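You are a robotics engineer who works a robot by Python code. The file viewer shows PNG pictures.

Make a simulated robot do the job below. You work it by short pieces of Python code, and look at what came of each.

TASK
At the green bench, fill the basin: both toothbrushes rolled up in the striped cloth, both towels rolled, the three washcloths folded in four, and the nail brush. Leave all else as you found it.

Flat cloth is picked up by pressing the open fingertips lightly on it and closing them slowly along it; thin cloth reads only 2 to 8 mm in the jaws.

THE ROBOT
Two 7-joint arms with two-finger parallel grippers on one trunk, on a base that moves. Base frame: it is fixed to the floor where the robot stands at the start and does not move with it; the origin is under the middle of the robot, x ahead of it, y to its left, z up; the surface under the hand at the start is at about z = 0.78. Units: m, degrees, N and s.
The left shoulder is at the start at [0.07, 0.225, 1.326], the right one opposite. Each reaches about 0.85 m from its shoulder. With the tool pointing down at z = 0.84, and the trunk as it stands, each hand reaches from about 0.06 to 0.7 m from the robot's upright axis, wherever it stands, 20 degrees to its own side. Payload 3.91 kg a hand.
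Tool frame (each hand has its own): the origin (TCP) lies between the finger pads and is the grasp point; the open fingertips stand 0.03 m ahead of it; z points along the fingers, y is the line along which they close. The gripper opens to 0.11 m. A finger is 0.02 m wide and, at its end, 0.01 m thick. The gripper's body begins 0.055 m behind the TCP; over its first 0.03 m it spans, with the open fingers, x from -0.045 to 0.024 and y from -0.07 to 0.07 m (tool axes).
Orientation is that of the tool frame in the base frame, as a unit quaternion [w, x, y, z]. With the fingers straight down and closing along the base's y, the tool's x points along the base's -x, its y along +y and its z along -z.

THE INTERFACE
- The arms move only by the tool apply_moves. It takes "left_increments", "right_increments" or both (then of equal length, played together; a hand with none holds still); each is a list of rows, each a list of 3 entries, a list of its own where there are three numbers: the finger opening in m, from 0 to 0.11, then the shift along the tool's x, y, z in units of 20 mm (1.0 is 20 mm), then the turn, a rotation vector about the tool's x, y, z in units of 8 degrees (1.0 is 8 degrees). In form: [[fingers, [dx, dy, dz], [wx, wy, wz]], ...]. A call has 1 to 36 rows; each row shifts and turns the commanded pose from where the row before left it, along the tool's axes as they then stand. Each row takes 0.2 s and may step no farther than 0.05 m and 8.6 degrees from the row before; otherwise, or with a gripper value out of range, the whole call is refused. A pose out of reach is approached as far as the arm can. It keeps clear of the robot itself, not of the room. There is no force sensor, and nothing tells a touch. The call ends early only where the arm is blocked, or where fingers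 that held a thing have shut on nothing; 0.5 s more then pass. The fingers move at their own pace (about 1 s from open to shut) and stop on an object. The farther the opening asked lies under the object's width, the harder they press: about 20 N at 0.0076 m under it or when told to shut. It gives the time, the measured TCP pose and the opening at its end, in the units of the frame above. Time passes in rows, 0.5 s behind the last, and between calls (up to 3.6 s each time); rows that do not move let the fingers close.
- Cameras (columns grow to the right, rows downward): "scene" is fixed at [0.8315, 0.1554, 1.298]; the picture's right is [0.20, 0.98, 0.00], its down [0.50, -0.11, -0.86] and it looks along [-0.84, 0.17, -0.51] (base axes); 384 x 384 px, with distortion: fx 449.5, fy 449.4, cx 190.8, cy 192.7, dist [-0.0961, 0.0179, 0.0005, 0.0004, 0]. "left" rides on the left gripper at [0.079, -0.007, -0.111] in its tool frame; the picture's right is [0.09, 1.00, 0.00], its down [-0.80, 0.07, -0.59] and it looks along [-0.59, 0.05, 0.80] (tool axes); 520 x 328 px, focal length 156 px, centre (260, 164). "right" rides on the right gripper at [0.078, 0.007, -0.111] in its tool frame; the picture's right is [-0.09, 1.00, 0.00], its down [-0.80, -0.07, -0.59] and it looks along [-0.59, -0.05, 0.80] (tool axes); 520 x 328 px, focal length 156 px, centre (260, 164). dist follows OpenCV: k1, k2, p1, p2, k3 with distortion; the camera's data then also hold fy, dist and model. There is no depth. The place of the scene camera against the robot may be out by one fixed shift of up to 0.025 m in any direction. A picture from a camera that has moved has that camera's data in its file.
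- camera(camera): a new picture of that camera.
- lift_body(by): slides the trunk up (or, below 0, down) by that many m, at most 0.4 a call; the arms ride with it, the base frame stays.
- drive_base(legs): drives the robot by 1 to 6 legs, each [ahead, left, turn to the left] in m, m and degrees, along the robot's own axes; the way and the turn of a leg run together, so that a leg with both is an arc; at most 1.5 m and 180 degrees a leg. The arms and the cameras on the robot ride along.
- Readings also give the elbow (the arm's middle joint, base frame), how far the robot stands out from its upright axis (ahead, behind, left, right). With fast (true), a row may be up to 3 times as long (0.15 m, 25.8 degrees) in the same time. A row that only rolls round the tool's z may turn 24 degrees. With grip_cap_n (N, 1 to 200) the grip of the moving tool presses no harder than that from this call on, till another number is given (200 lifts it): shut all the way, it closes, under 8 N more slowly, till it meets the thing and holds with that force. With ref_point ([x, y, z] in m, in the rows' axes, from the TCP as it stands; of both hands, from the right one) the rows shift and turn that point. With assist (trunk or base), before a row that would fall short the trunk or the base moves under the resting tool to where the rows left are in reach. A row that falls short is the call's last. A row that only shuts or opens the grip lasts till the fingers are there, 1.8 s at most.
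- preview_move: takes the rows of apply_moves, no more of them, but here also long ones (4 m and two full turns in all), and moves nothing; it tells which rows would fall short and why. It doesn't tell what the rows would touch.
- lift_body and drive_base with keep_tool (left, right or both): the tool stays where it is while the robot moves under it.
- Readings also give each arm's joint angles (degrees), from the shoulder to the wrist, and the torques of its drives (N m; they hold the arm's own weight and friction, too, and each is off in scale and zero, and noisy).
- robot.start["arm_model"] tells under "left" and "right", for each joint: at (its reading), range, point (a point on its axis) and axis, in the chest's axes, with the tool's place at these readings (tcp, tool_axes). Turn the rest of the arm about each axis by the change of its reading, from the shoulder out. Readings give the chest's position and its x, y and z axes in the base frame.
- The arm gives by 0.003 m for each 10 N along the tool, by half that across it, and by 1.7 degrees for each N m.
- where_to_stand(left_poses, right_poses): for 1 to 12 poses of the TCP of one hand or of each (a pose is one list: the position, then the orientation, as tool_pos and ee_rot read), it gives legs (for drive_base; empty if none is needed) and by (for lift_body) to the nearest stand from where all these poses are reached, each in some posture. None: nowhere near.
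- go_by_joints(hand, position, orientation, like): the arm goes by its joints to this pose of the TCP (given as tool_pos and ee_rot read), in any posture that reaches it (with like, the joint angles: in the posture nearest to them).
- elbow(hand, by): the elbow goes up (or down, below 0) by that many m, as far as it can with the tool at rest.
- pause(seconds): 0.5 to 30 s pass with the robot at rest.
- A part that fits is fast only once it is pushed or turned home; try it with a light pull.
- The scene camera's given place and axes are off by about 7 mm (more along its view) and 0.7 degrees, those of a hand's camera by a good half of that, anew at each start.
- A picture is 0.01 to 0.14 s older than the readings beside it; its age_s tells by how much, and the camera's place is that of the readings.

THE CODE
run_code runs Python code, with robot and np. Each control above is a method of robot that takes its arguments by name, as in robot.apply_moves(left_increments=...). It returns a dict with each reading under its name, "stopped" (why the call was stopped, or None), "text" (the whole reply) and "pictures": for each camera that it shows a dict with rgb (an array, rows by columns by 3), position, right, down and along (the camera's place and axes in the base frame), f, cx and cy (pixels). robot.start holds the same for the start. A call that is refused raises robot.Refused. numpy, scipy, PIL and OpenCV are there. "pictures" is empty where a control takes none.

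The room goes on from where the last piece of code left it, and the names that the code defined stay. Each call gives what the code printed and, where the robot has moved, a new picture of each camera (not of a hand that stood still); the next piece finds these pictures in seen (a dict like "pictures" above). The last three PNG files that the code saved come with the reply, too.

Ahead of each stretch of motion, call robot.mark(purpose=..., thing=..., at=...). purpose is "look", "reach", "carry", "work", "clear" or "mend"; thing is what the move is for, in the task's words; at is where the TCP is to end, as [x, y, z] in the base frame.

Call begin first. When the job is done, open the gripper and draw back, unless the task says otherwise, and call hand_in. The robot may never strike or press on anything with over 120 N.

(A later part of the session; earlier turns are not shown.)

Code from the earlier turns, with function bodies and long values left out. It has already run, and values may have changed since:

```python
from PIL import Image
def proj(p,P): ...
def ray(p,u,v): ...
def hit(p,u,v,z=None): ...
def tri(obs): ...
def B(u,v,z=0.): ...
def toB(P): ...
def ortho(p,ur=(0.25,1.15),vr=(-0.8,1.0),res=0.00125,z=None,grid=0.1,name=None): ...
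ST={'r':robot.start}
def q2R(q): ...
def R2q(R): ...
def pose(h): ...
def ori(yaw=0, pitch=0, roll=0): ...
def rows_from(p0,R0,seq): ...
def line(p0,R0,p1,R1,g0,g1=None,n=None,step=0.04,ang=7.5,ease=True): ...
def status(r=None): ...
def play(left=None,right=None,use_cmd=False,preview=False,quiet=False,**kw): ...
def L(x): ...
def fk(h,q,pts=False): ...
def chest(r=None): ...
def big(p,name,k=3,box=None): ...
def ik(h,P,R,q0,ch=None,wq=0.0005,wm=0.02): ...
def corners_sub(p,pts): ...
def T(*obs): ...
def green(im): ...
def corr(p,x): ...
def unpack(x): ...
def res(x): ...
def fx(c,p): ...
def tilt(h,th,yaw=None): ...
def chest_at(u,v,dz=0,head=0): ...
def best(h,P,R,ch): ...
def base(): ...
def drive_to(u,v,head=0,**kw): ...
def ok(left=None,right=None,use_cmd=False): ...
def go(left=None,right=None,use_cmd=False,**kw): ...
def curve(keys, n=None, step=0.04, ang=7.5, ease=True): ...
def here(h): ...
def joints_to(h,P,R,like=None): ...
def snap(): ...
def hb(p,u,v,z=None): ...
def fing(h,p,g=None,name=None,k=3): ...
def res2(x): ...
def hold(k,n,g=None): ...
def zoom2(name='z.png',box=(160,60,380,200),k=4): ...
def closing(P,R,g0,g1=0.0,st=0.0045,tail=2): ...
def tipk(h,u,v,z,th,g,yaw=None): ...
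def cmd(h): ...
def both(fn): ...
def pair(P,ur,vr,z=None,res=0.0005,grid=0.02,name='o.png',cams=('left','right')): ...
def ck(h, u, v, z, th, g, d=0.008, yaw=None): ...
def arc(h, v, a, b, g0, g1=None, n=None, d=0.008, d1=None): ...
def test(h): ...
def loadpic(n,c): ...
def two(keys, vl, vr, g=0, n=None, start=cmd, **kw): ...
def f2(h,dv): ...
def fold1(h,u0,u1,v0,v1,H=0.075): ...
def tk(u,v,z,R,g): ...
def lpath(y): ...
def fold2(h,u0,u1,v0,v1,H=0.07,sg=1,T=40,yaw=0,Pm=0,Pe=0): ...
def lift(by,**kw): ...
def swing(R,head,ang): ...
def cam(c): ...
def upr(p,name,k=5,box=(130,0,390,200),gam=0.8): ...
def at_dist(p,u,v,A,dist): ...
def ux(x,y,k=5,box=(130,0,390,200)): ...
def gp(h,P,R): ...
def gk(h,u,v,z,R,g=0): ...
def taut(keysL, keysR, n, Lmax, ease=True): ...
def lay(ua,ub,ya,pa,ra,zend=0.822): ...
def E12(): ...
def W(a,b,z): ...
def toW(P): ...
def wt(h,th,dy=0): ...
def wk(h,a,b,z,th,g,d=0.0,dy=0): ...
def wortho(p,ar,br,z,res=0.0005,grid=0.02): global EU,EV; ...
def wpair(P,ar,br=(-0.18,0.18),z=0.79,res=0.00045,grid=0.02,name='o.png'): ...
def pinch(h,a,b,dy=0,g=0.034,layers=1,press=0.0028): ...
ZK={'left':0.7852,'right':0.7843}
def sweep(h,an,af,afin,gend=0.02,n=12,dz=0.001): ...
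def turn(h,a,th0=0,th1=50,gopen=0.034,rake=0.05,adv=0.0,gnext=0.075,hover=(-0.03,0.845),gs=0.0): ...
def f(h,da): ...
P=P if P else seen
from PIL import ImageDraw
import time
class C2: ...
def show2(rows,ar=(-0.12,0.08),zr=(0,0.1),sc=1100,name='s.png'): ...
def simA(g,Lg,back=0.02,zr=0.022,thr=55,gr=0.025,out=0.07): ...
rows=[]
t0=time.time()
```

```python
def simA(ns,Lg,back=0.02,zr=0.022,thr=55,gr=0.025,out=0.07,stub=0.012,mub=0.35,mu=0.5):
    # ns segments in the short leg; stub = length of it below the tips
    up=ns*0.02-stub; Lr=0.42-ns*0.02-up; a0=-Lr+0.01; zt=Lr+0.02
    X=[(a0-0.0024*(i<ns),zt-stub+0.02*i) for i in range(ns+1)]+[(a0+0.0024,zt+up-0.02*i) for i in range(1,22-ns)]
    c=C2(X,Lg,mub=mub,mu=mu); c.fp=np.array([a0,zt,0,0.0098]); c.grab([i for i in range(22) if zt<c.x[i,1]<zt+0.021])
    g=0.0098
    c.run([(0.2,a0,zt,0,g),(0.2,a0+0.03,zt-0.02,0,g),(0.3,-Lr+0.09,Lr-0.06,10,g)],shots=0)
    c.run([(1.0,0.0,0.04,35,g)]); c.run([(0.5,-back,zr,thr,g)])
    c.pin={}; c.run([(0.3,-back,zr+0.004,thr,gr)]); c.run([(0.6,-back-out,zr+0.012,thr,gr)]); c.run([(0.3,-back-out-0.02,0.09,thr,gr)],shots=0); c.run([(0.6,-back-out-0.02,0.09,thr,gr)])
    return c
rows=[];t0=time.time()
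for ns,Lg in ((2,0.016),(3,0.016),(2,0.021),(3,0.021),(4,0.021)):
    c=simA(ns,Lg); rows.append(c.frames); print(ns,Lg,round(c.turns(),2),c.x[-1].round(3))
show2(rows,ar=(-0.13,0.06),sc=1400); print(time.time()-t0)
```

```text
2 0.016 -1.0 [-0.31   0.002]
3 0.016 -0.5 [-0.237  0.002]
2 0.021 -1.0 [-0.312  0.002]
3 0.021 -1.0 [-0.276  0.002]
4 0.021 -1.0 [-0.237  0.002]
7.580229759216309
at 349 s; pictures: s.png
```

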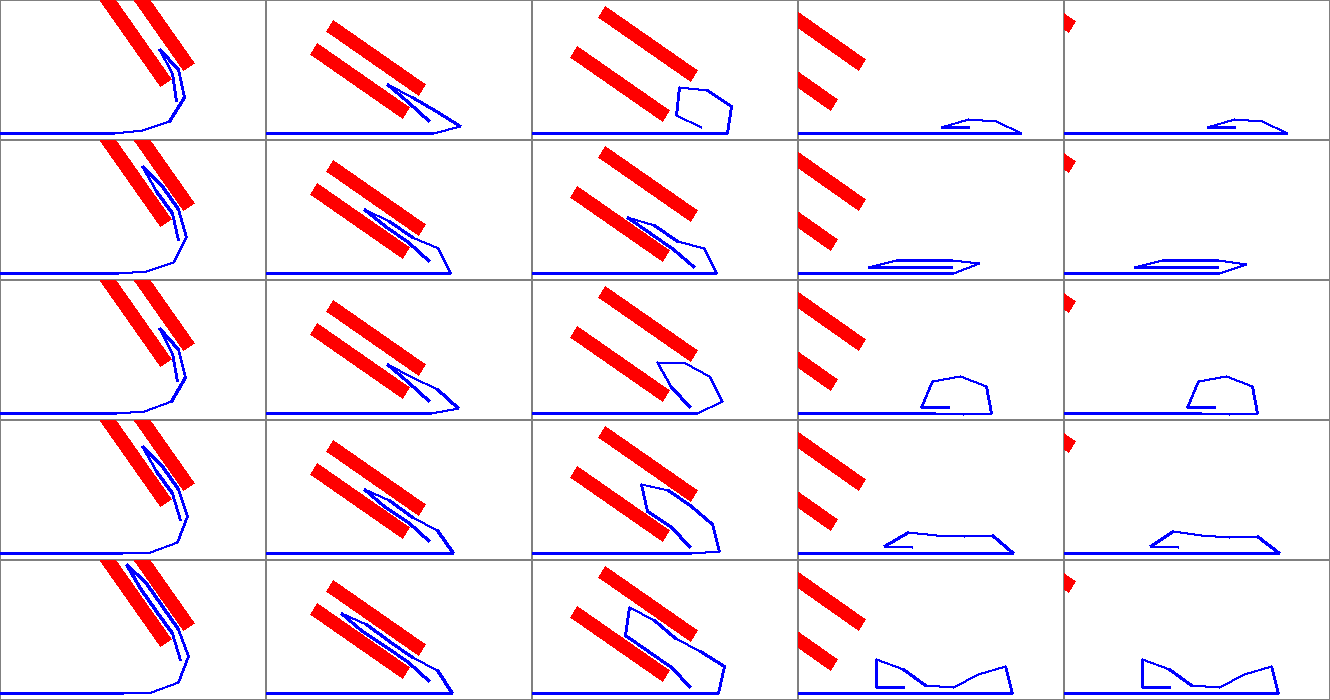

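```python
def simA(ns,Lg,back=0.02,zr=0.018,thr=55,gr=0.02,stub=0.015,mub=0.35,mu=0.4):
    up=ns*0.02-stub; Lr=0.42-ns*0.02-up; a0=-Lr+0.01; zt=Lr+0.02
    X=[(a0-0.0024*(i<ns),zt-stub+0.02*i) for i in range(ns+1)]+[(a0+0.0024,zt+up-0.02*i) for i in range(1,22-ns)]
    c=C2(X,Lg,mub=mub,mu=mu); c.fp=np.array([a0,zt,0,0.0098]); c.grab([i for i in range(22) if zt<c.x[i,1]<zt+0.021])
    g=0.0098
    c.run([(0.2,a0,zt,0,g),(0.2,a0+0.03,zt-0.02,0,g),(0.3,-Lr+0.09,Lr-0.06,10,g)],shots=0)
    c.run([(1.0,0.0,0.04,35,g)]); c.run([(0.5,-back,zr,thr,g)])
    c.pin={}; c.run([(0.3,-back,zr+0.003,thr,gr)]); c.fp=None; c.run([(1.0,1,1,0,0.05)])
    return c
rows=[];t0=time.time()
for ns,Lg,back in ((2,0.016,0.01),(3,0.016,0.01),(2,0.021,0.01),(3,0.021,0.0),(3,0.021,0.01),(3,0.021,0.025),(3,0.026,0.01),(4,0.026,0.01)):
    c=simA(ns,Lg,back); rows.append(c.frames); print(ns,Lg,round(c.turns(),2),c.x[-1].round(3))
show2(rows,ar=(-0.13,0.06),zr=(0,0.08),sc=1400); print(time.time()-t0)
```

```text
2 0.016 -1.0 [-0.316  0.002]
3 0.016 -0.5 [-0.237  0.002]
2 0.021 -1.0 [-0.317  0.002]
3 0.021 -1.0 [-0.279  0.002]
3 0.021 -1.0 [-0.28   0.002]
3 0.021 -1.0 [-0.281  0.002]
3 0.026 -1.0 [-0.28   0.002]
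4 0.026 -1.0 [-0.239  0.002]
10.693085432052612
at 349 s; pictures: s.png
```

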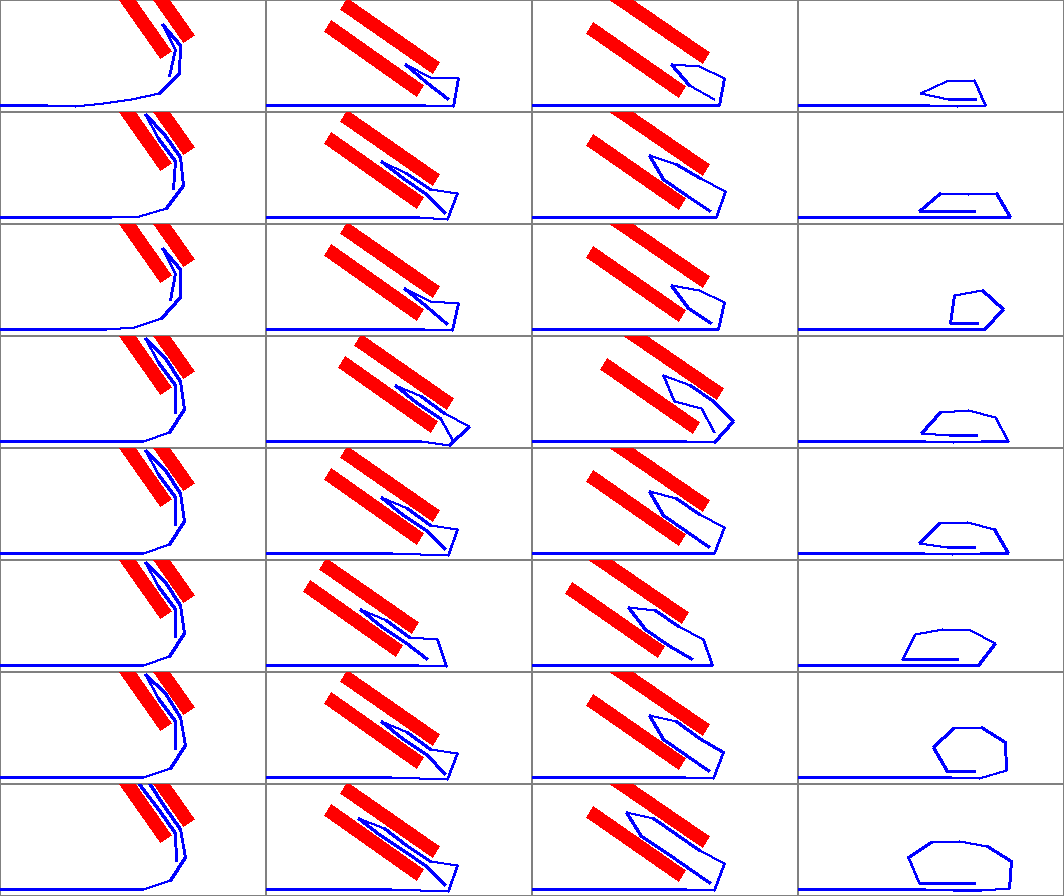

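```python
print([ (j['range']) for j in robot.start['arm_model']['left']['joints']] if 'joints' in robot.start['arm_model']['left'] else robot.start['arm_model']['left'])
pair(P,(0.54,0.92),(-0.17,0.19),0.785)
```

```text
{'at': [-57.65, 72.55, 43.57, 117.02, -80.33, -15.27, 102.02], 'range': [[-66.0, 170.0], [-23.0, 147.0], [-147.0, 147.0], [2.0, 144.0], [-84.0, 84.0], [-115.0, 115.0], [-172.0, 172.0]], 'point': [[0.067, 0.1517, 0.0007], [0.067, 0.2217, 0.0009], [0.0443, 0.3076, -0.0134], [0.01, 0.5122, -0.0519], [0.2865, 0.4601, -0.1019], [0.2828, 0.4411, -0.1743], [0.2831, 0.4413, -0.2293]], 'axis': [[0.0, -1.0, -0.0025], [0.537, 0.0021, -0.8436], [0.2529, -0.9544, 0.1586], [-0.2129, -0.2149, -0.9532], [-0.2035, -0.9444, 0.2583], [-0.9778, 0.2093, -0.0049], [-0.0059, -0.0041, 1.0]], 'slides': [False, False, False, False, False, False, False], 'tcp': [0.2839, 0.4419, -0.3643], 'tool_axes': [[-1.0, 0.0011, -0.0059], [0.0011, 1.0, 0.0042], [0.0059, 0.0041, -1.0]]}
at 349 s; pictures: o.png
```

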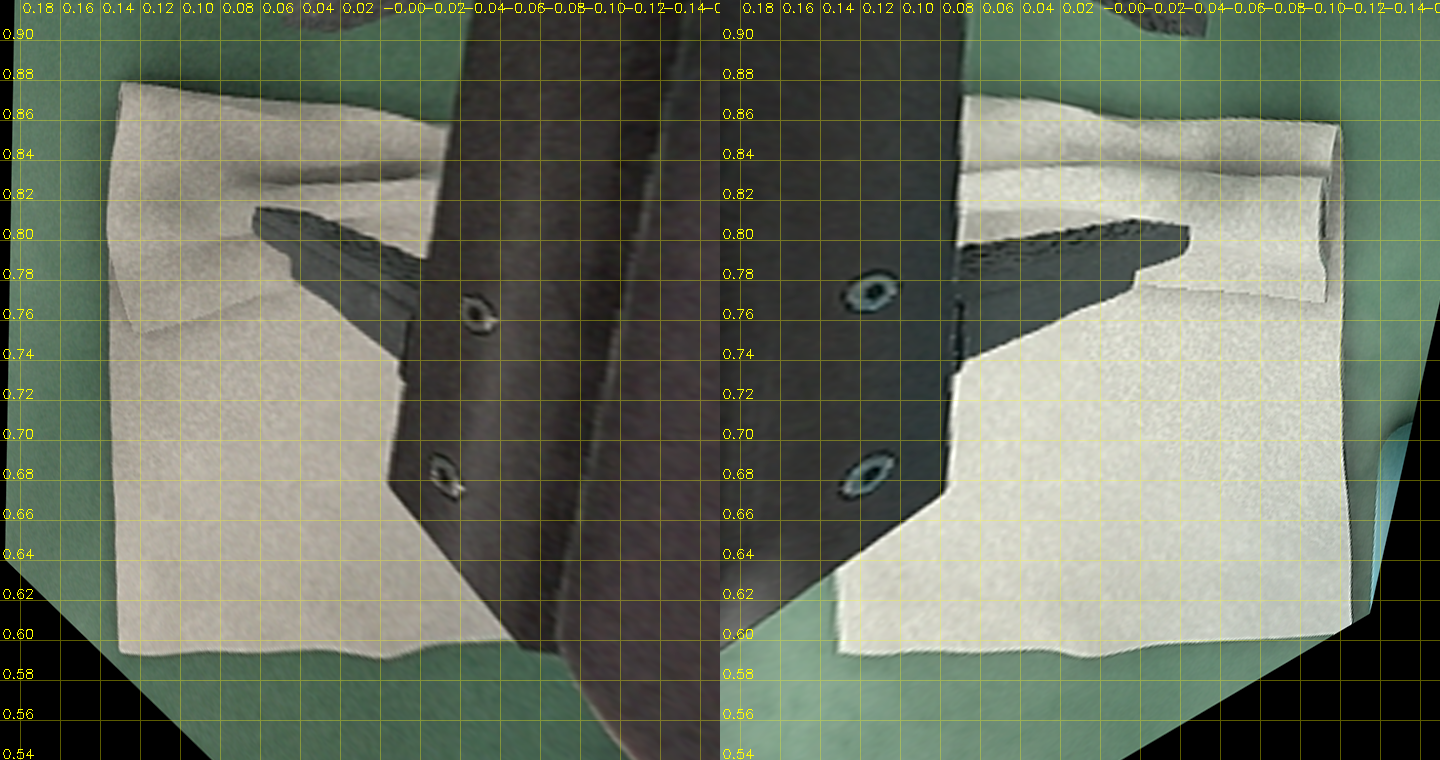

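```python
def jnow(h): 
    r=ST['r']; k=[k for k in r if 'joint' in k and h in k]; return np.array(r[k[0]])
print([k for k in ST['r']])
def scan(h,keys,ch,q=None,pr=True):
    q=jnow(h) if q is None else q; out=[]
    for k in keys:
        q,e,ea,m=ik(h,k[0],k[1],q,ch); out.append((e,ea,m))
        if pr: print('  ',h,toB(k[0]).round(2),q.round(0),round(e,4),round(ea,1),round(m,1))
    return max(o[0] for o in out),min(o[2] for o in out)
VH={'left':0.114,'right':-0.07}
def kA(h,ul=0.63,tl=35):
    v=VH[h]; s=1 if h=='left' else -1
    return [tipk(h,0.652,v,0.783,0,0),tipk(h,0.66,v,0.95,15,0),tipk(h,ul,v,1.12,tl,0),tipk(h,ul+0.15,v,0.97,40,0),tipk(h,ul+0.3,v,0.83,45,0),tipk(h,ul+0.28,v,0.80,52,0),tipk(h,ul+0.28,v+s*0.07,0.80,52,0)]
for bu,dz in ((0.2,0),(0.24,0.0),(0.2,-0.06),(0.24,0.06)):
    print(bu,dz)
    for h in VH: print(scan(h,kA(h),chest_at(bu,0.02,dz)))
```

```text
['stopped', 'text', 'time', 'left_tool_pos', 'left_ee_rot', 'left_width', 'left_joint angles', 'left_joint torques', 'left_elbow', 'right_tool_pos', 'right_ee_rot', 'right_width', 'right_joint angles', 'right_joint torques', 'right_elbow', "left joints allow a turn about the tool's z of", "right joints allow a turn about the tool's z of", 'trunk travel left (down, up)', 'robot x, y, heading', 'stands out', 'chest position', 'chest axes', 'pictures']
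0.2 0
   left [0.65 0.11 0.81] [  8.  -1. -13.  80. -44. -88. -33.] 0.0 0.0 22.4
   left [0.65 0.11 0.98] [   5.    8.  -29.  114.   12. -102.  -72.] 0.0 0.0 13.3
   left [0.61 0.11 1.14] [  14.   19.  -36.  140.    6. -113.  -55.] 0.0 0.0 2.4
   left [0.76 0.11 0.99] [ 27.  27. -41. 103. -39. -72.  -6.] 0.0 0.0 40.5
   left [0.91 0.11 0.85] [ 48.  12. -70.  46.  -9. -36. -15.] 0.0 0.0 34.8
   left [0.89 0.11 0.82] [ 42.  12. -73.  46.   7. -32. -21.] 0.0 0.0 34.7
   left [0.89 0.18 0.82] [ 37.  20. -64.  52.   5. -28. -27.] 0.0 0.0 42.6
(np.float64(4.301664813215569e-05), np.float64(2.3575567204262597))
   right [ 0.65 -0.07  0.81] [  67.   21. -106.   76.  -62.  -15.   54.] 0.0 0.0 22.0
   right [ 0.65 -0.07  0.98] [  97.   28. -116.  110.  -64.  -16.   80.] 0.0 0.0 19.9
   right [ 0.61 -0.07  1.14] [ 133.   24. -118.  137.  -67.  -12.  108.] 0.0 0.0 6.9
   right [ 0.76 -0.07  0.99] [ 64.  35. -80. 101. -58. -55.  43.] 0.0 0.0 26.2
   right [ 0.91 -0.07  0.85] [ 49.  12. -71.  46.  -9. -36. -14.] 0.0 0.0 34.6
   right [ 0.89 -0.07  0.82] [ 42.  11. -73.  46.   8. -32. -21.] 0.0 0.0 34.4
   right [ 0.89 -0.14  0.82] [ 37.  19. -64.  52.   6. -28. -27.] 0.0 0.0 42.5
(np.float64(2.5404029643010607e-05), np.float64(6.948240836348248))
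0.24 0.0
   left [0.65 0.11 0.81] [ -3.   1. -20.  92.  -3. -90. -67.] 0.0 0.0 23.8
   left [0.65 0.11 0.98] [  -1.   12.  -31.  122.   11. -102.  -67.] 0.0 0.0 12.9
   left [0.61 0.11 1.14] [  -0.    0.  -24.  144.  -33. -115.  -39.] 0.0113 0.1 0.0
   left [0.76 0.11 0.99] [ 23.  30. -41. 111. -40. -75.  -3.] 0.0 0.0 32.8
   left [0.91 0.11 0.85] [ 41.  18. -66.  61.  -5. -42. -19.] 0.0 0.0 41.0
   left [0.89 0.11 0.82] [ 35.  17. -69.  59.  13. -36. -28.] 0.0 0.0 39.9
   left [0.89 0.18 0.82] [ 30.  24. -60.  64.   9. -32. -32.] 0.0 0.0 47.2
(np.float64(0.011328837546597564), np.float64(1.4210854715202004e-14))
   right [ 0.65 -0.07  0.81] [  66.   24. -106.   85.  -62.  -19.   59.] 0.0 0.0 22.0
   right [ 0.65 -0.07  0.98] [  99.   28. -118.  117.  -65.  -19.   87.] 0.0 0.0 19.4
   right [ 0.61 -0.07  1.14] [ 136.   21. -115.  144.  -69.  -11.  118.] 0.0001 0.0 0.0
   right [ 0.76 -0.07  0.99] [ 73.  36. -93. 108. -62. -54.  58.] 0.0 0.0 22.5
   right [ 0.91 -0.07  0.85] [ 42.  18. -68.  60.  -6. -43. -17.] 0.0 0.0 41.1
   right [ 0.89 -0.07  0.82] [ 35.  17. -69.  59.  13. -37. -28.] 0.0 0.0 39.7
   right [ 0.89 -0.14  0.82] [ 30.  24. -60.  64.  10. -32. -33.] 0.0 0.0 47.0
(np.float64(8.042283531350711e-05), np.float64(1.2101679658371722e-09))
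0.2 -0.06
   left [0.65 0.11 0.81] [  6.   0. -24.  93.  19. -99. -85.] 0.0 0.0 16.1
   left [0.65 0.11 0.98] [  10.    7.  -28.  119.   10. -112.  -71.] 0.0 0.0 3.3
   left [0.61 0.11 1.14] [  16.   11.  -30.  143.    0. -115.  -58.] 0.0121 5.7 0.0
   left [0.76 0.11 0.99] [ 18.  14. -26. 110. -25. -84. -36.] 0.0 0.0 31.2
   left [0.91 0.11 0.85] [ 49.  17. -65.  59. -16. -44. -13.] 0.0 0.0 40.5
   left [0.89 0.11 0.82] [ 41.  18. -67.  62.   4. -41. -24.] 0.0 0.0 41.4
   left [0.89 0.18 0.82] [ 36.  26. -58.  66.   1. -36. -29.] 0.0 0.0 48.6
(np.float64(0.01214482807117124), np.float64(7.105427357601002e-14))
   right [ 0.65 -0.07  0.81] [  80.   23. -112.   87.  -63.   -8.   64.] 0.0 0.0 20.6
   right [ 0.65 -0.07  0.98] [ 110.   27. -118.  115.  -64.   -7.   85.] 0.0 0.0 19.7
   right [ 0.61 -0.07  1.14] [ 142.   28. -114.  137.  -69.   -0.  105.] 0.0 0.0 7.3
   right [ 0.76 -0.07  0.99] [  94.   32. -106.  105.  -63.  -38.   69.] 0.0 0.0 21.4
   right [ 0.91 -0.07  0.85] [ 51.  18. -68.  59. -17. -44. -10.] 0.0 0.0 40.6
   right [ 0.89 -0.07  0.82] [ 41.  18. -68.  62.   4. -41. -24.] 0.0 0.0 41.2
   right [ 0.89 -0.14  0.82] [ 36.  25. -59.  66.   1. -37. -29.] 0.0 0.0 48.4
(np.float64(2.5066768908384314e-05), np.float64(7.29241075623068))
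0.24 0.06
   left [0.65 0.11 0.81] [  3.   5. -21.  79. -29. -78. -41.] 0.0001 0.0 27.7
   left [0.65 0.11 0.98] [ -4.  13. -33. 115.  15. -92. -70.] 0.0 0.0 23.1
   left [0.61 0.11 1.14] [  30.   43.  -71.  143.   39. -104.  -52.] 0.0 0.0 0.8
   left [0.76 0.11 0.99] [ 36.  38. -65. 105. -28. -65.   6.] 0.0 0.0 39.1
   left [0.91 0.11 0.85] [ 42.  11. -72.  44.  -1. -33. -17.] 0.0 0.0 33.9
   left [0.89 0.11 0.82] [ 37.   8. -77.  39.  14. -26. -20.] 0.0 0.0 31.1
   left [0.89 0.18 0.82] [ 33.  17. -67.  45.  12. -22. -27.] 0.0 0.0 39.6
(np.float64(8.916209151356253e-05), np.float64(0.8473107063263399))
   right [ 0.65 -0.07  0.81] [ 52.  22. -95.  72. -59. -27.  44.] 0.0 0.0 24.6
   right [ 0.65 -0.07  0.98] [  84.   30. -113.  110.  -64.  -29.   78.] 0.0 0.0 20.1
   right [ 0.61 -0.07  1.14] [ 126.   15. -123.  141.  -67.  -24.  121.] 0.0 0.0 2.7
   right [ 0.76 -0.07  0.99] [ 67.  36. -97. 103. -43. -57.  44.] 0.0 0.0 40.7
   right [ 0.91 -0.07  0.85] [ 42.  11. -73.  44.  -1. -33. -16.] 0.0 0.0 33.7
   right [ 0.89 -0.07  0.82] [ 37.   8. -77.  39.  14. -27. -20.] 0.0 0.0 30.9
   right [ 0.89 -0.14  0.82] [ 33.  16. -67.  45.  13. -22. -27.] 0.0 0.0 39.5
(np.float64(3.850736971892964e-05), np.float64(2.7100038948085228))
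at 349 s; pictures: none, as the robot has not moved
```

```python
for bu,dz,tl in ((0.17,-0.012,40),(0.15,-0.012,45),(0.17,-0.012,55)):
    print(bu,dz)
    for h in VH: print(scan(h,kA(h,0.63,tl),chest_at(bu,0.02,dz)))
```

```text
0.17 -0.012
   left [0.65 0.11 0.81] [ 14.  -2. -11.  75. -46. -89. -33.] 0.0 0.0 21.0
   left [0.65 0.11 0.98] [  10.    6.  -27.  110.   14. -103.  -75.] 0.0 0.0 12.1
   left [0.61 0.11 1.14] [  18.   20.  -36.  137.    6. -108.  -55.] 0.0 0.0 6.5
   left [0.76 0.11 0.99] [ 27.  22. -36.  99. -34. -73. -17.] 0.0 0.0 42.3
   left [0.91 0.11 0.85] [ 53.   6. -69.  35. -11. -31. -15.] 0.0 0.0 29.3
   left [0.89 0.11 0.82] [ 47.   8. -75.  37.   3. -29. -17.] 0.0 0.0 30.7
   left [0.89 0.18 0.82] [ 43.  16. -66.  44.   2. -25. -23.] 0.0 0.0 39.4
(np.float64(3.2332372532402734e-05), np.float64(6.518490565194611))
   right [ 0.65 -0.07  0.81] [  70.   18. -107.   71.  -63.  -10.   52.] 0.0 0.0 21.5
   right [ 0.65 -0.07  0.98] [  98.   27. -115.  105.  -64.  -12.   76.] 0.0 0.0 20.1
   right [ 0.61 -0.07  1.14] [ 133.   24. -120.  134.  -67.  -17.  106.] 0.0 0.0 9.7
   right [ 0.76 -0.07  0.99] [ 69.  33. -83.  95. -57. -50.  43.] 0.0 0.0 26.7
   right [ 0.91 -0.07  0.85] [ 53.   6. -70.  34. -11. -31. -14.] 0.0 0.0 29.0
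   right [ 0.89 -0.07  0.82] [ 47.   7. -75.  37.   3. -29. -17.] 0.0 0.0 30.4
   right [ 0.89 -0.14  0.82] [ 43.  16. -67.  44.   2. -26. -23.] 0.0 0.0 39.2
(np.float64(1.985411708750241e-05), np.float64(9.69735117177305))
0.15 -0.012
   left [0.65 0.11 0.81] [ 15.  -3. -13.  73. -28. -89. -50.] 0.0 0.0 20.0
   left [0.65 0.11 0.98] [  13.    4.  -27.  106.   15. -102.  -78.] 0.0 0.0 12.8
   left [0.61 0.11 1.14] [  20.   26.  -40.  136.   11. -101.  -54.] 0.0 0.0 7.9
   left [0.76 0.11 0.99] [ 32.  21. -37.  94. -37. -70. -14.] 0.0 0.0 44.5
   left [0.91 0.11 0.85] [ 53.  -3. -53.  19.  -6. -26. -35.] 0.0001 0.0 16.6
   left [0.89 0.11 0.82] [ 51.   1. -77.  24.   1. -23. -13.] 0.0 0.0 22.2
   left [0.89 0.18 0.82] [ 47.  12. -69.  34.   0. -21. -20.] 0.0 0.0 31.7
(np.float64(8.274563351593456e-05), np.float64(7.873753073366061))
   right [ 0.65 -0.07  0.81] [  70.   16. -106.   65.  -63.   -8.   49.] 0.0 0.0 21.3
   right [ 0.65 -0.07  0.98] [  98.   26. -115.  100.  -64.  -11.   73.] 0.0 0.0 20.3
   right [ 0.61 -0.07  1.14] [ 131.   23. -121.  133.  -67.  -24.  106.] 0.0 0.0 11.1
   right [ 0.76 -0.07  0.99] [ 69.  32. -82.  91. -55. -49.  39.] 0.0 0.0 28.7
   right [ 0.91 -0.07  0.85] [ 54.  -4. -53.  18.  -5. -26. -35.] 0.0001 0.0 16.0
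   right [ 0.89 -0.07  0.82] [ 51.   1. -78.  24.   1. -23. -13.] 0.0 0.0 21.9
   right [ 0.89 -0.14  0.82] [ 47.  12. -70.  34.   0. -21. -20.] 0.0 0.0 31.8
(np.float64(9.207344209695392e-05), np.float64(11.122945105099717))
0.17 -0.012
   left [0.65 0.11 0.81] [ 14.  -2. -11.  75. -46. -89. -33.] 0.0 0.0 21.0
   left [0.65 0.11 0.98] [  10.    6.  -27.  110.   14. -103.  -75.] 0.0 0.0 12.1
   left [0.61 0.11 1.14] [ 11.  22. -27. 141. -48. -95.  -7.] 0.0 0.0 2.7
   left [0.76 0.11 0.99] [ 32.  24. -39.  98. -43. -71.  -5.] 0.0 0.0 41.3
   left [0.91 0.11 0.85] [ 53.   6. -69.  35. -11. -31. -15.] 0.0 0.0 29.3
   left [0.89 0.11 0.82] [ 47.   8. -75.  37.   3. -29. -17.] 0.0 0.0 30.7
   left [0.89 0.18 0.82] [ 43.  16. -66.  44.   2. -25. -23.] 0.0 0.0 39.4
(np.float64(3.740756713344407e-05), np.float64(2.686571109521111))
   right [ 0.65 -0.07  0.81] [  70.   18. -107.   71.  -63.  -10.   52.] 0.0 0.0 21.5
   right [ 0.65 -0.07  0.98] [  98.   27. -115.  105.  -64.  -12.   76.] 0.0 0.0 20.1
   right [ 0.61 -0.07  1.14] [ 136.    8. -127.  140.  -70.  -34.  128.] 0.0 0.0 4.4
   right [ 0.76 -0.07  0.99] [ 70.  33. -85.  95. -57. -50.  44.] 0.0 0.0 26.9
   right [ 0.91 -0.07  0.85] [ 53.   6. -70.  34. -12. -31. -14.] 0.0 0.0 29.0
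   right [ 0.89 -0.07  0.82] [ 47.   7. -75.  37.   3. -29. -17.] 0.0 0.0 30.4
   right [ 0.89 -0.14  0.82] [ 43.  16. -67.  44.   2. -26. -23.] 0.0 0.0 39.2
(np.float64(3.73350244441722e-05), np.float64(4.44443102243838))
at 349 s; pictures: none, as the robot has not moved
```

```python
robot.mark(purpose='mend',thing='white towel',at=L(B(0.65,0.114,0.82)))
drive_to(0.175,0.022,0)
P=snap(); pair(P,(0.54,0.92),(-0.17,0.19),0.785)
```

```text
left uvz [0.7274 0.1016 0.8796] z-axis [ 0.07  0.   -1.  ] y-axis [1.   0.   0.07] w 0.0602 j [19.9, -4.3, -22.4, 78.1, 24.4, -94.4, -91.3]
right uvz [ 0.7306 -0.0448  0.8798] z-axis [ 0.07  0.   -1.  ] y-axis [-1.    0.   -0.07] w 0.0608 j [77.9, 12.3, -104.4, 64.4, -67.0, -6.9, 52.5]
t 351.0 base uv [0.182 0.019] head -0.5 chest z 1.314 stopped None
at 351 s; pictures: scene, right, left, o.png
```

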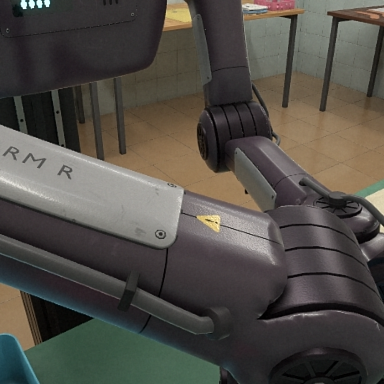

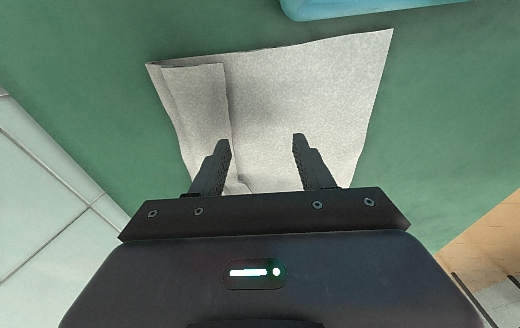

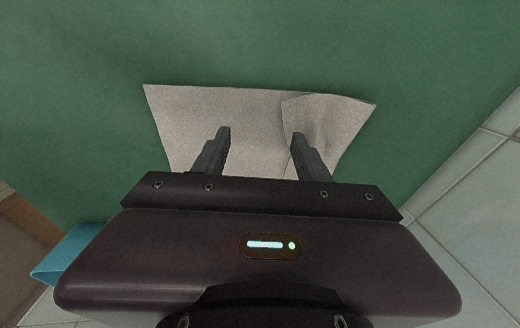

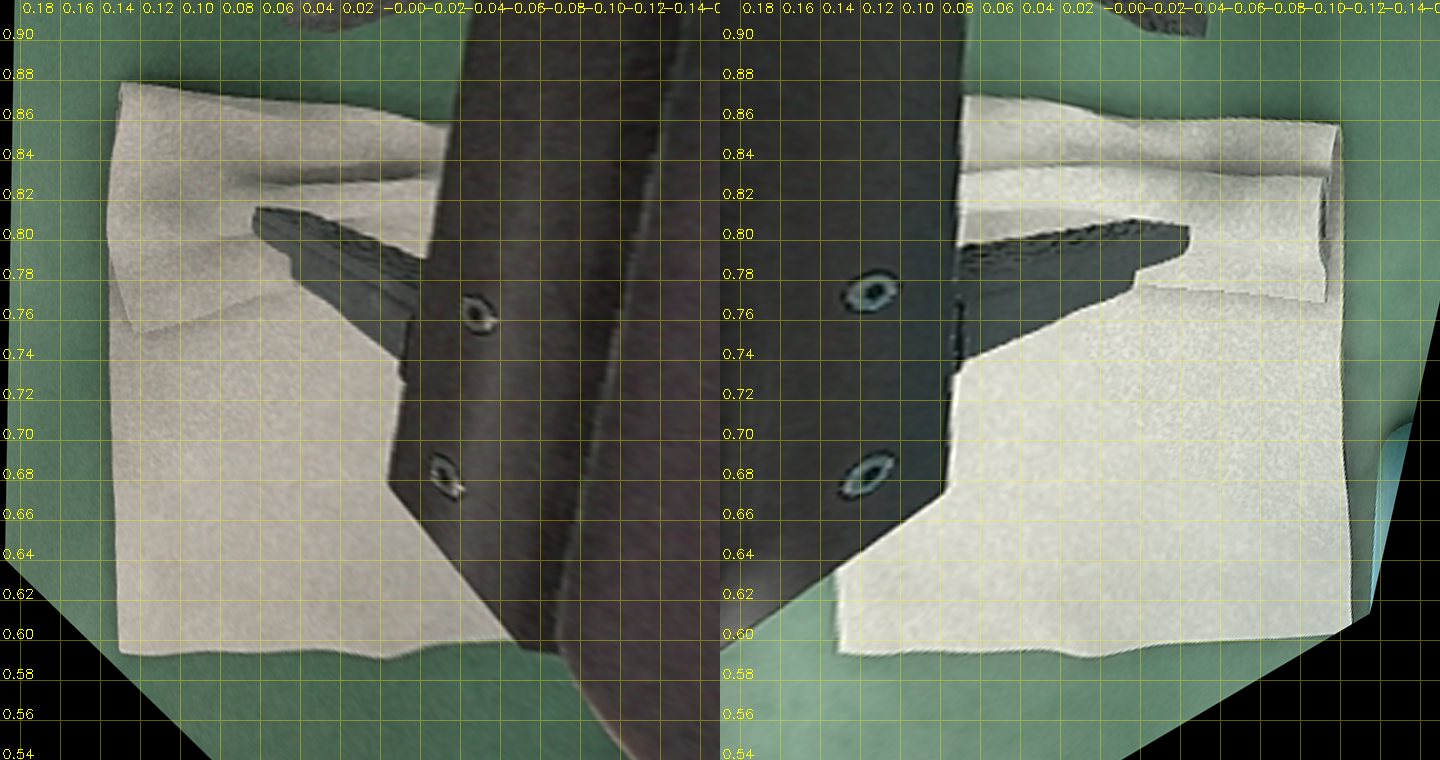

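```python
P=snap(); pair(P,(0.54,0.92),(-0.17,0.19),0.7835)
print(hb(P['left'],143.5,84.5,0.7835),hb(P['right'],392.5,28.5,0.7835))
```

```text
[0.5958 0.1299 0.7835] [ 0.6053 -0.1256  0.7835]
at 351 s; pictures: o.png
```

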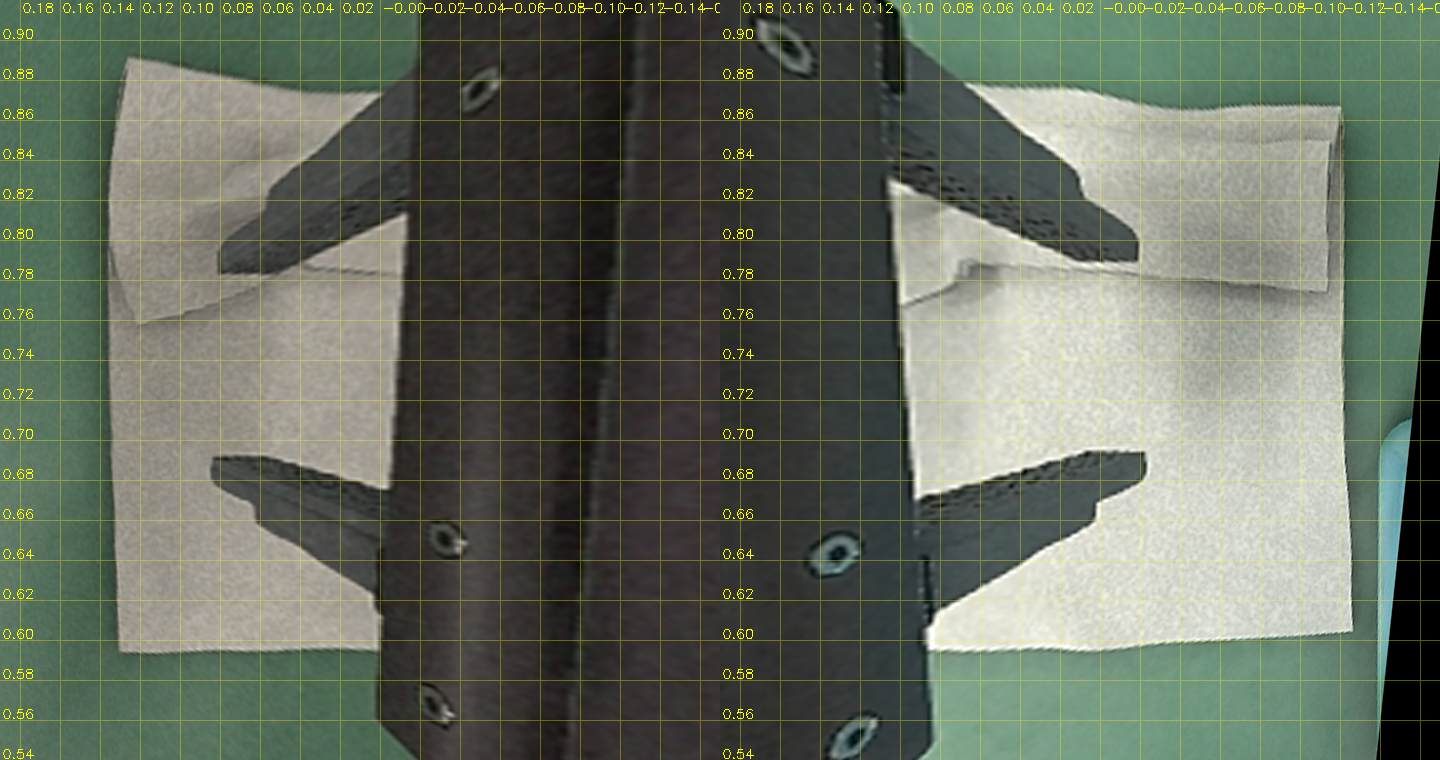

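```python
def pinchU(h,u,v,g,press=0.0028,z=None,yaw=None,st=0.007,via=()):
    z=ZK[h] if z is None else z
    s=curve([here(h),*via,tipk(h,u,v,z+0.010,0,g,yaw)]); s=s if len(s)>=5 else curve([here(h),*via,tipk(h,u,v,z+0.010,0,g,yaw)],n=5)
    return s,line(*s[-1][:2],*tipk(h,u,v,z-press,0,g,yaw)[:2],g,n=3)
def sync(a,b):
    n=max(len(a),len(b)); return n
VH={'left':0.094,'right':-0.09}; UH={'left':0.6495,'right':0.6575}
S={}
for h in VH:
    z=ZK[h]; g=0.08
    s=curve([here(h),tipk(h,UH[h],VH[h],z+0.012,0,g)],n=6); s+=line(*s[-1][:2],*tipk(h,UH[h],VH[h],z-0.0028,0,g)[:2],g,n=3)
    s+=hold(s[-1],1)+closing(*s[-1],st=0.0075,tail=2); S[h]=s
VL={'left':0.117,'right':-0.067}
def liftk(h): 
    du=UH[h]-0.6535
    return [tipk(h,0.66+du,VH[h]+0.004,0.86,5,0),tipk(h,0.675,VH[h]+0.014,0.98,22,0),tipk(h,0.64,VL[h],1.115,40,0)]
def layk(h,u0=0.64):
    v=VL[h]; return [tipk(h,u0+0.035,v,1.095,40,0),tipk(h,u0+0.10,v,1.035,40,0),tipk(h,u0+0.22,v,0.915,40,0),tipk(h,u0+0.295,v,0.835,42,0),tipk(h,u0+0.27,v,0.80,52,0)]
print(ok(*[S[h][:9:2]+curve([S[h][-1]]+liftk(h)) for h in VH]))
print(ok(*[S[h][:9:2]+curve([S[h][-1]]+liftk(h))+curve(liftk(h)[-1:]+layk(h)) for h in VH]))
```

```text
True
True
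at 351 s; pictures: scene
```

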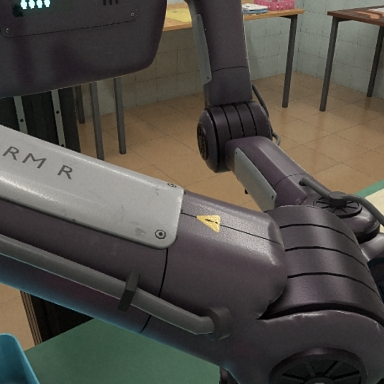

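```python
robot.mark(purpose='reach',thing='white towel',at=L(S['left'][-1][0]))
go(S['left'],S['right'],grip_cap_n=200);
```

```text
left uvz [0.6497 0.0939 0.8148] z-axis [ 0. -0. -1.] y-axis [1. 0. 0.] w 0.0078 j [7.9, -3.2, -24.6, 82.4, 24.1, -90.7, -88.9]
right uvz [ 0.6576 -0.09    0.8138] z-axis [ 0.  0. -1.] y-axis [-1.  0. -0.] w 0.0076 j [70.3, 22.0, -106.5, 75.1, -62.0, -12.0, 52.7]
t 358.0 base uv [0.182 0.019] head -0.5 chest z 1.314 stopped None
at 358 s; pictures: scene, right, left
```

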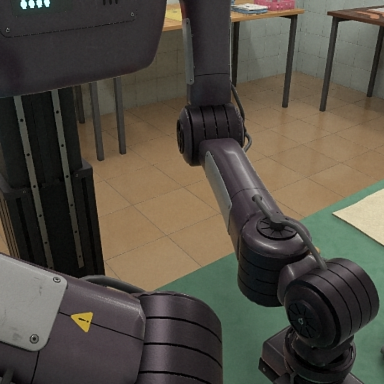

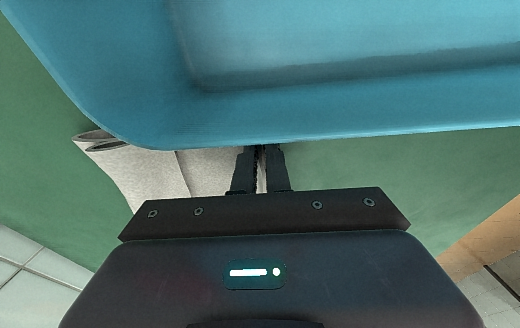

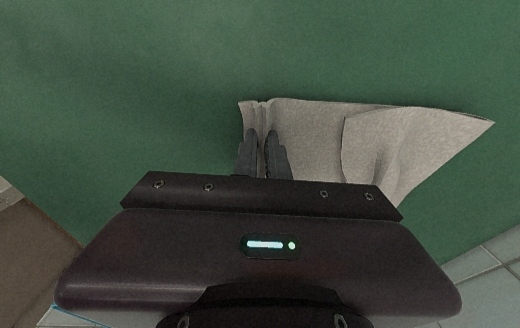

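```python
P=snap()
big(P['left'],'a.png',8,(200,80,340,190)); big(P['right'],'b.png',8,(170,120,330,210))
```

```text
at 358 s; pictures: a.png, b.png
```

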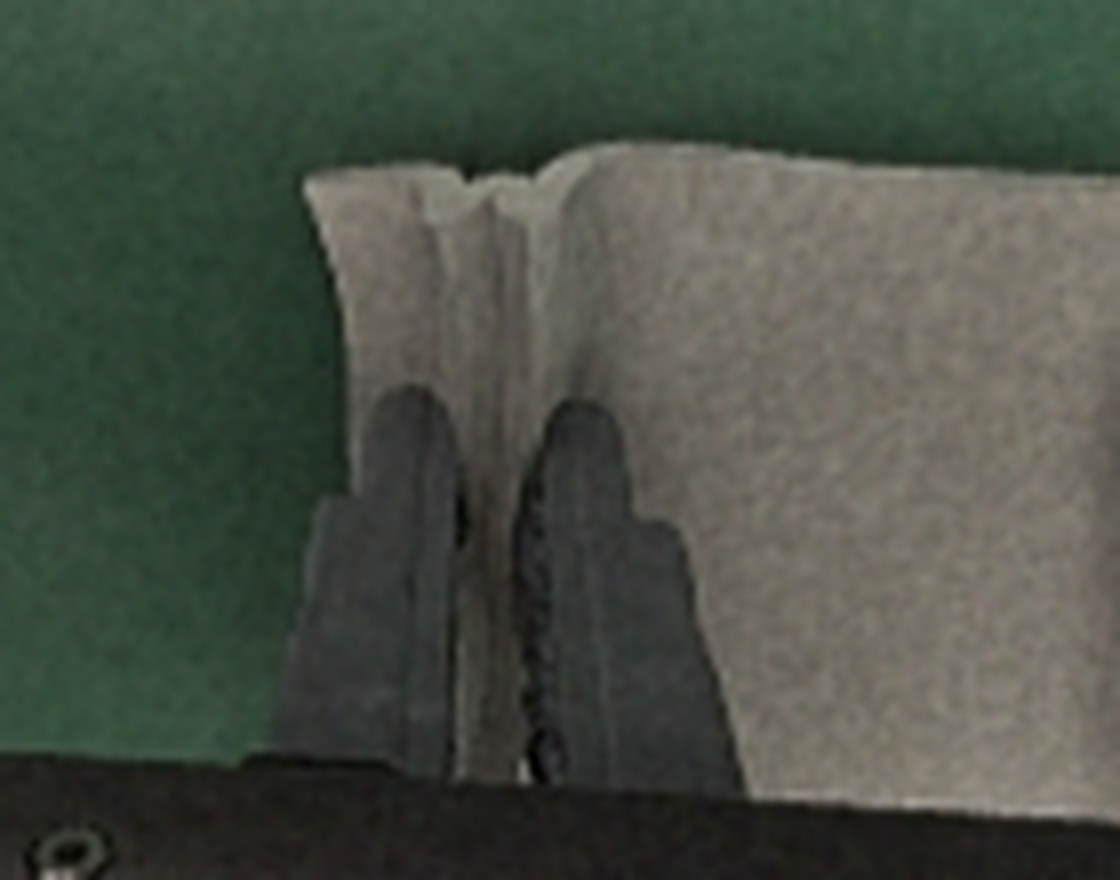

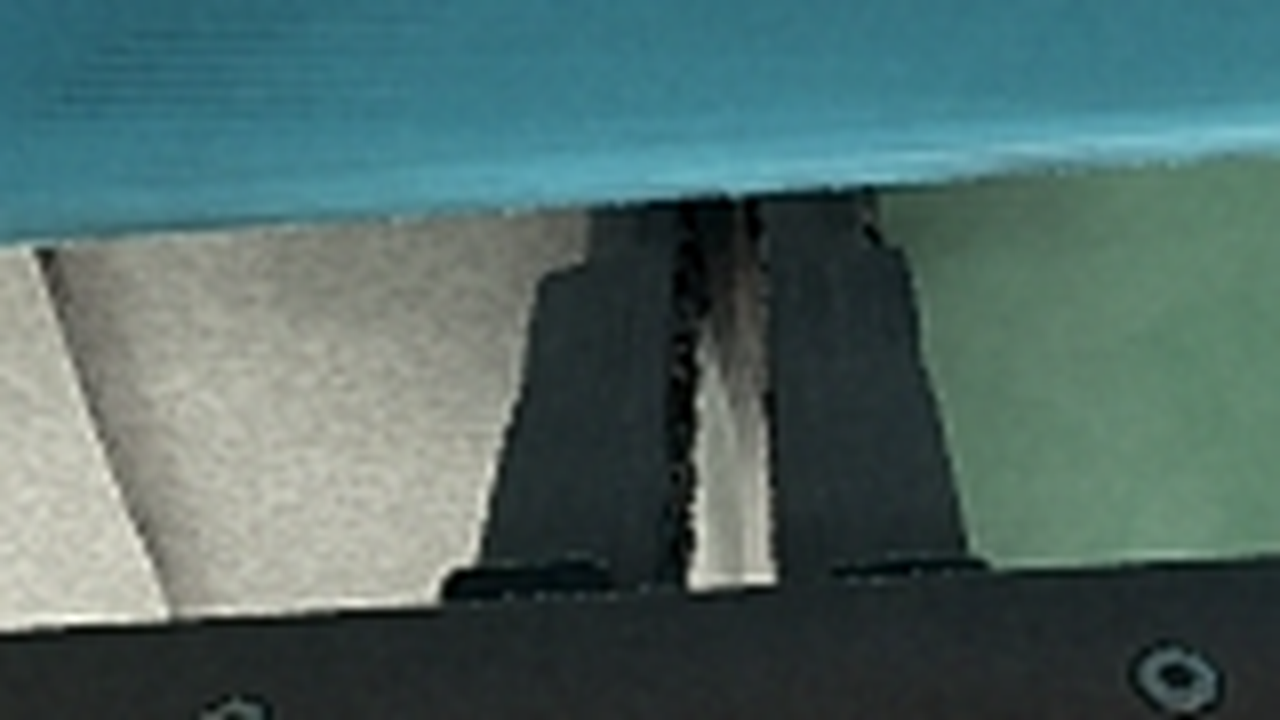

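```python
def simM(Lg,back=0.02,zr=0.018,thr=52,gr=0.04,mub=0.35,mu=0.4,keeplow=True,zend=None,adv=0.0,tv=0.0047):
    Lr=0.32; a0=-Lr+0.01; zt=Lr+0.02; w=tv
    X=[(a0-2*w,zt-0.02),(a0-2*w,zt),(a0-w,zt+0.0194),(a0,zt),(a0+w,zt+0.0194)]+[(a0+2*w,zt-0.02*i) for i in range(17)]
    c=C2(X,Lg,mub=mub,mu=mu); g=0.021; c.fp=np.array([a0,zt-0.002,0,g]); c.grab([1,2,3,4,5])
    c.run([(0.2,a0,zt,0,g),(0.2,a0+0.03,zt-0.02,0,g),(0.3,-Lr+0.09,Lr-0.06,10,g)],shots=0)
    c.run([(1.0,0.0,0.05,35,g)],shots=0); c.run([(0.5,-back,zr,thr,g)])
    c.pin={}; y=np.array([np.cos(np.radians(thr)),np.sin(np.radians(thr))]); sh=y*(gr-g)/2
    c.run([(0.3,-back+sh[0]/2,zr+sh[1]/2,thr,(g+gr)/2),(0.3,-back+sh[0],zr+sh[1],thr,gr)]); 
    if adv: c.run([(0.4,-back+sh[0]+adv,zr+sh[1],thr,gr)])
    c.fp=None; c.run([(1.0,1,1,0,0.05)])
    return c
rows=[];t0=time.time()
for Lg,back,zr,gr in ((0.016,0.02,0.022,0.05),(0.021,0.02,0.022,0.05),(0.026,0.02,0.022,0.05),(0.016,0.03,0.022,0.07),(0.021,0.03,0.022,0.07),(0.021,0.02,0.03,0.07),(0.021,0.01,0.022,0.035),(0.016,0.02,0.03,0.07)):
    c=simM(Lg,back,zr,gr=gr); rows.append(c.frames); print(Lg,round(c.turns(),2),c.x[-1].round(3))
show2(rows,ar=(-0.13,0.06),zr=(0,0.08),sc=1400); print(time.time()-t0)
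```

```text
0.016 -0.5 [-0.239  0.002]
0.021 -1.0 [-0.275  0.002]
0.026 -0.55 [-0.275  0.002]
0.016 -0.5 [-0.239  0.002]
0.021 -1.0 [-0.275  0.002]
0.021 -0.5 [-0.275  0.002]
0.021 -1.0 [-0.274  0.002]
0.016 -0.5 [-0.239  0.002]
13.09096908569336
at 358 s; pictures: s.png
```

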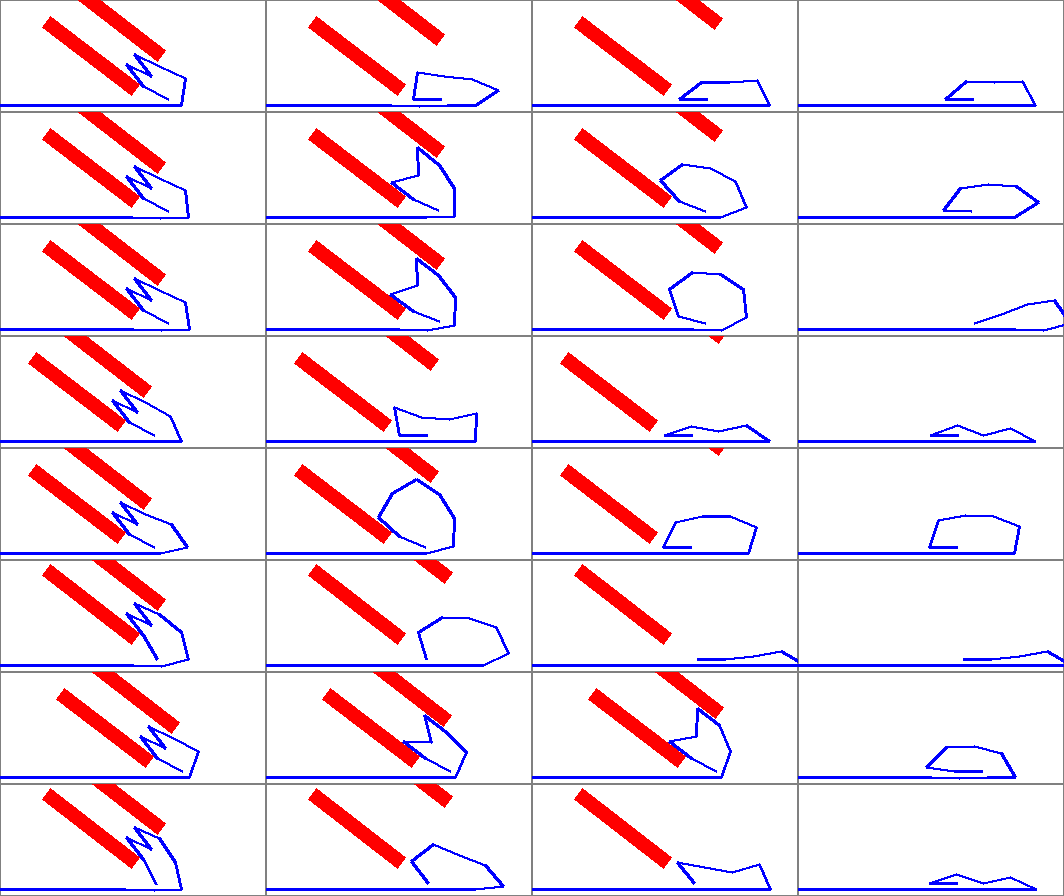

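```python
rows=[];t0=time.time()
for back,zr,gr in ((0.0,0.02,0.028),(0.01,0.02,0.028),(0.02,0.02,0.028),(0.035,0.02,0.028),(0.01,0.02,0.036),(0.02,0.02,0.036),(0.035,0.02,0.036)):
    r=[]
    for Lg in (0.016,0.021,0.026):
        c=simM(Lg,back,zr,gr=gr); r+=[c.frames[-2],c.frames[-1]]
    rows.append(r)
show2(rows,ar=(-0.11,0.07),zr=(0,0.07),sc=1400); print(time.time()-t0)
```

```text
33.008461475372314
at 358 s; pictures: s.png
```

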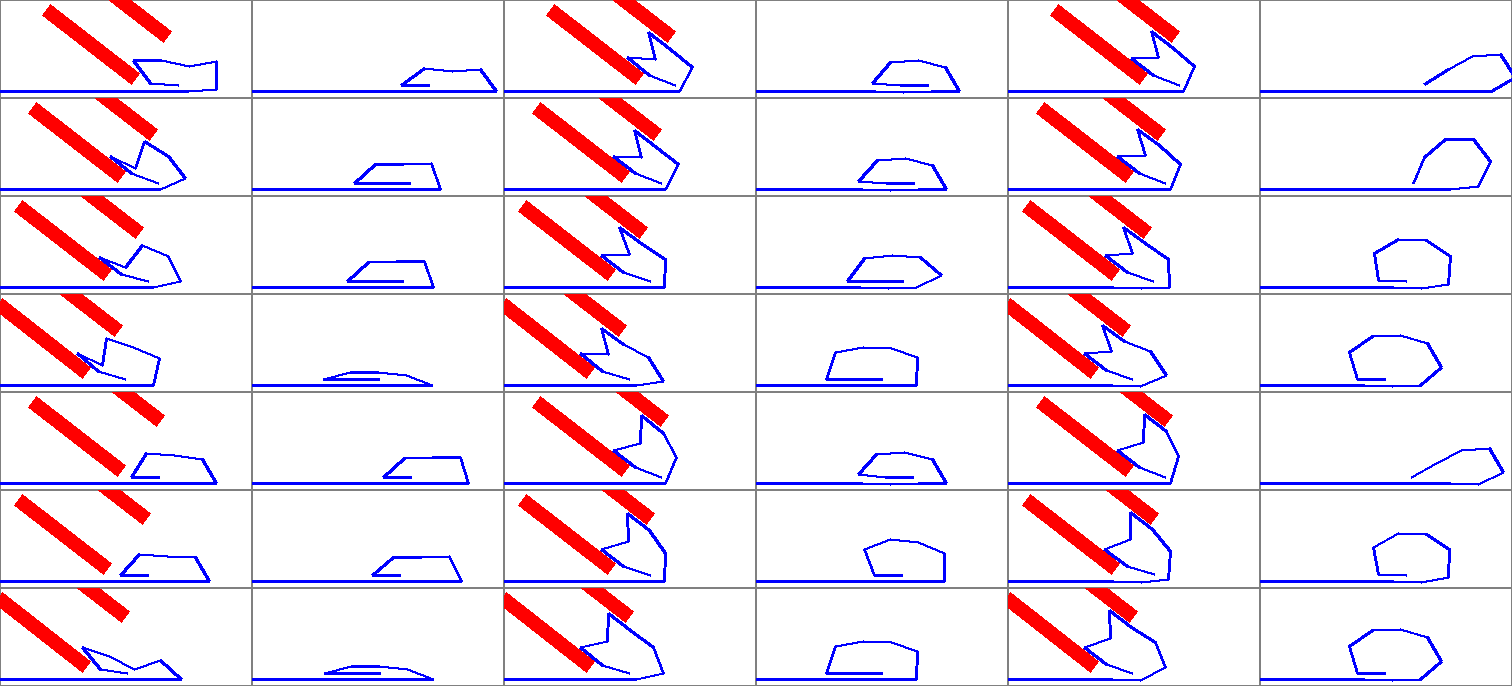

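```python
S={h:curve([cmd(h)]+liftk(h),n=16) for h in VH}
robot.mark(purpose='work',thing='white towel',at=L(S['left'][-1][0]))
go(S['left'],S['right'],use_cmd=True);
```

```text
left uvz [0.6193 0.1169 1.1381] z-axis [ 0.64 -0.   -0.77] y-axis [0.77 0.   0.64] w 0.0073 j [24.1, 30.0, -46.3, 139.2, 25.3, -108.0, -61.1]
right uvz [ 0.6204 -0.067   1.1379] z-axis [ 0.64 -0.   -0.77] y-axis [-0.77 -0.01 -0.64] w 0.0073 j [128.3, 24.0, -115.4, 134.5, -71.7, -19.2, 107.2]
t 362.3 base uv [0.182 0.019] head -0.5 chest z 1.3146 stopped None
at 363 s; pictures: scene, right, left
```

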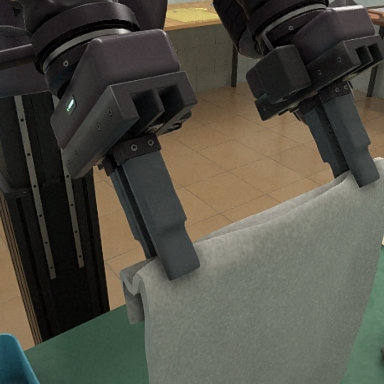

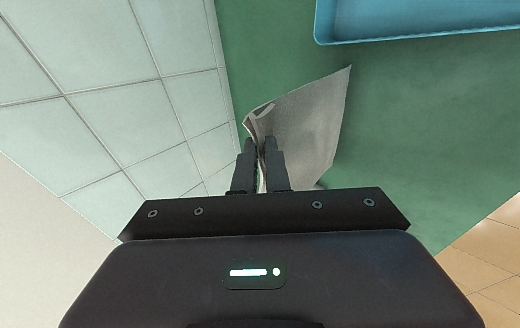

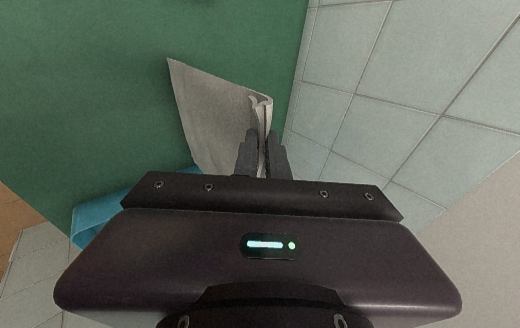

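```python
P=snap(); zoom2('z.png',(160,40,370,200),4); big(P['scene'],'a.png',5,(90,130,384,384))
def hu(p,px,py,v):
    a=toB(p['position']); b=toB(hit(p,px,py,p['position'][2]-0.1)); t=(v-a[1])/(b[1]-a[1]); return (a+t*(b-a)).round(4)
print(hu(P['left'],167,57.5,0.153),hu(P['right'],351,64.5,-0.103))
```

```text
[0.6631 0.153  0.7248] [ 0.6481 -0.103   0.8216]
at 363 s; pictures: z.png, a.png
```

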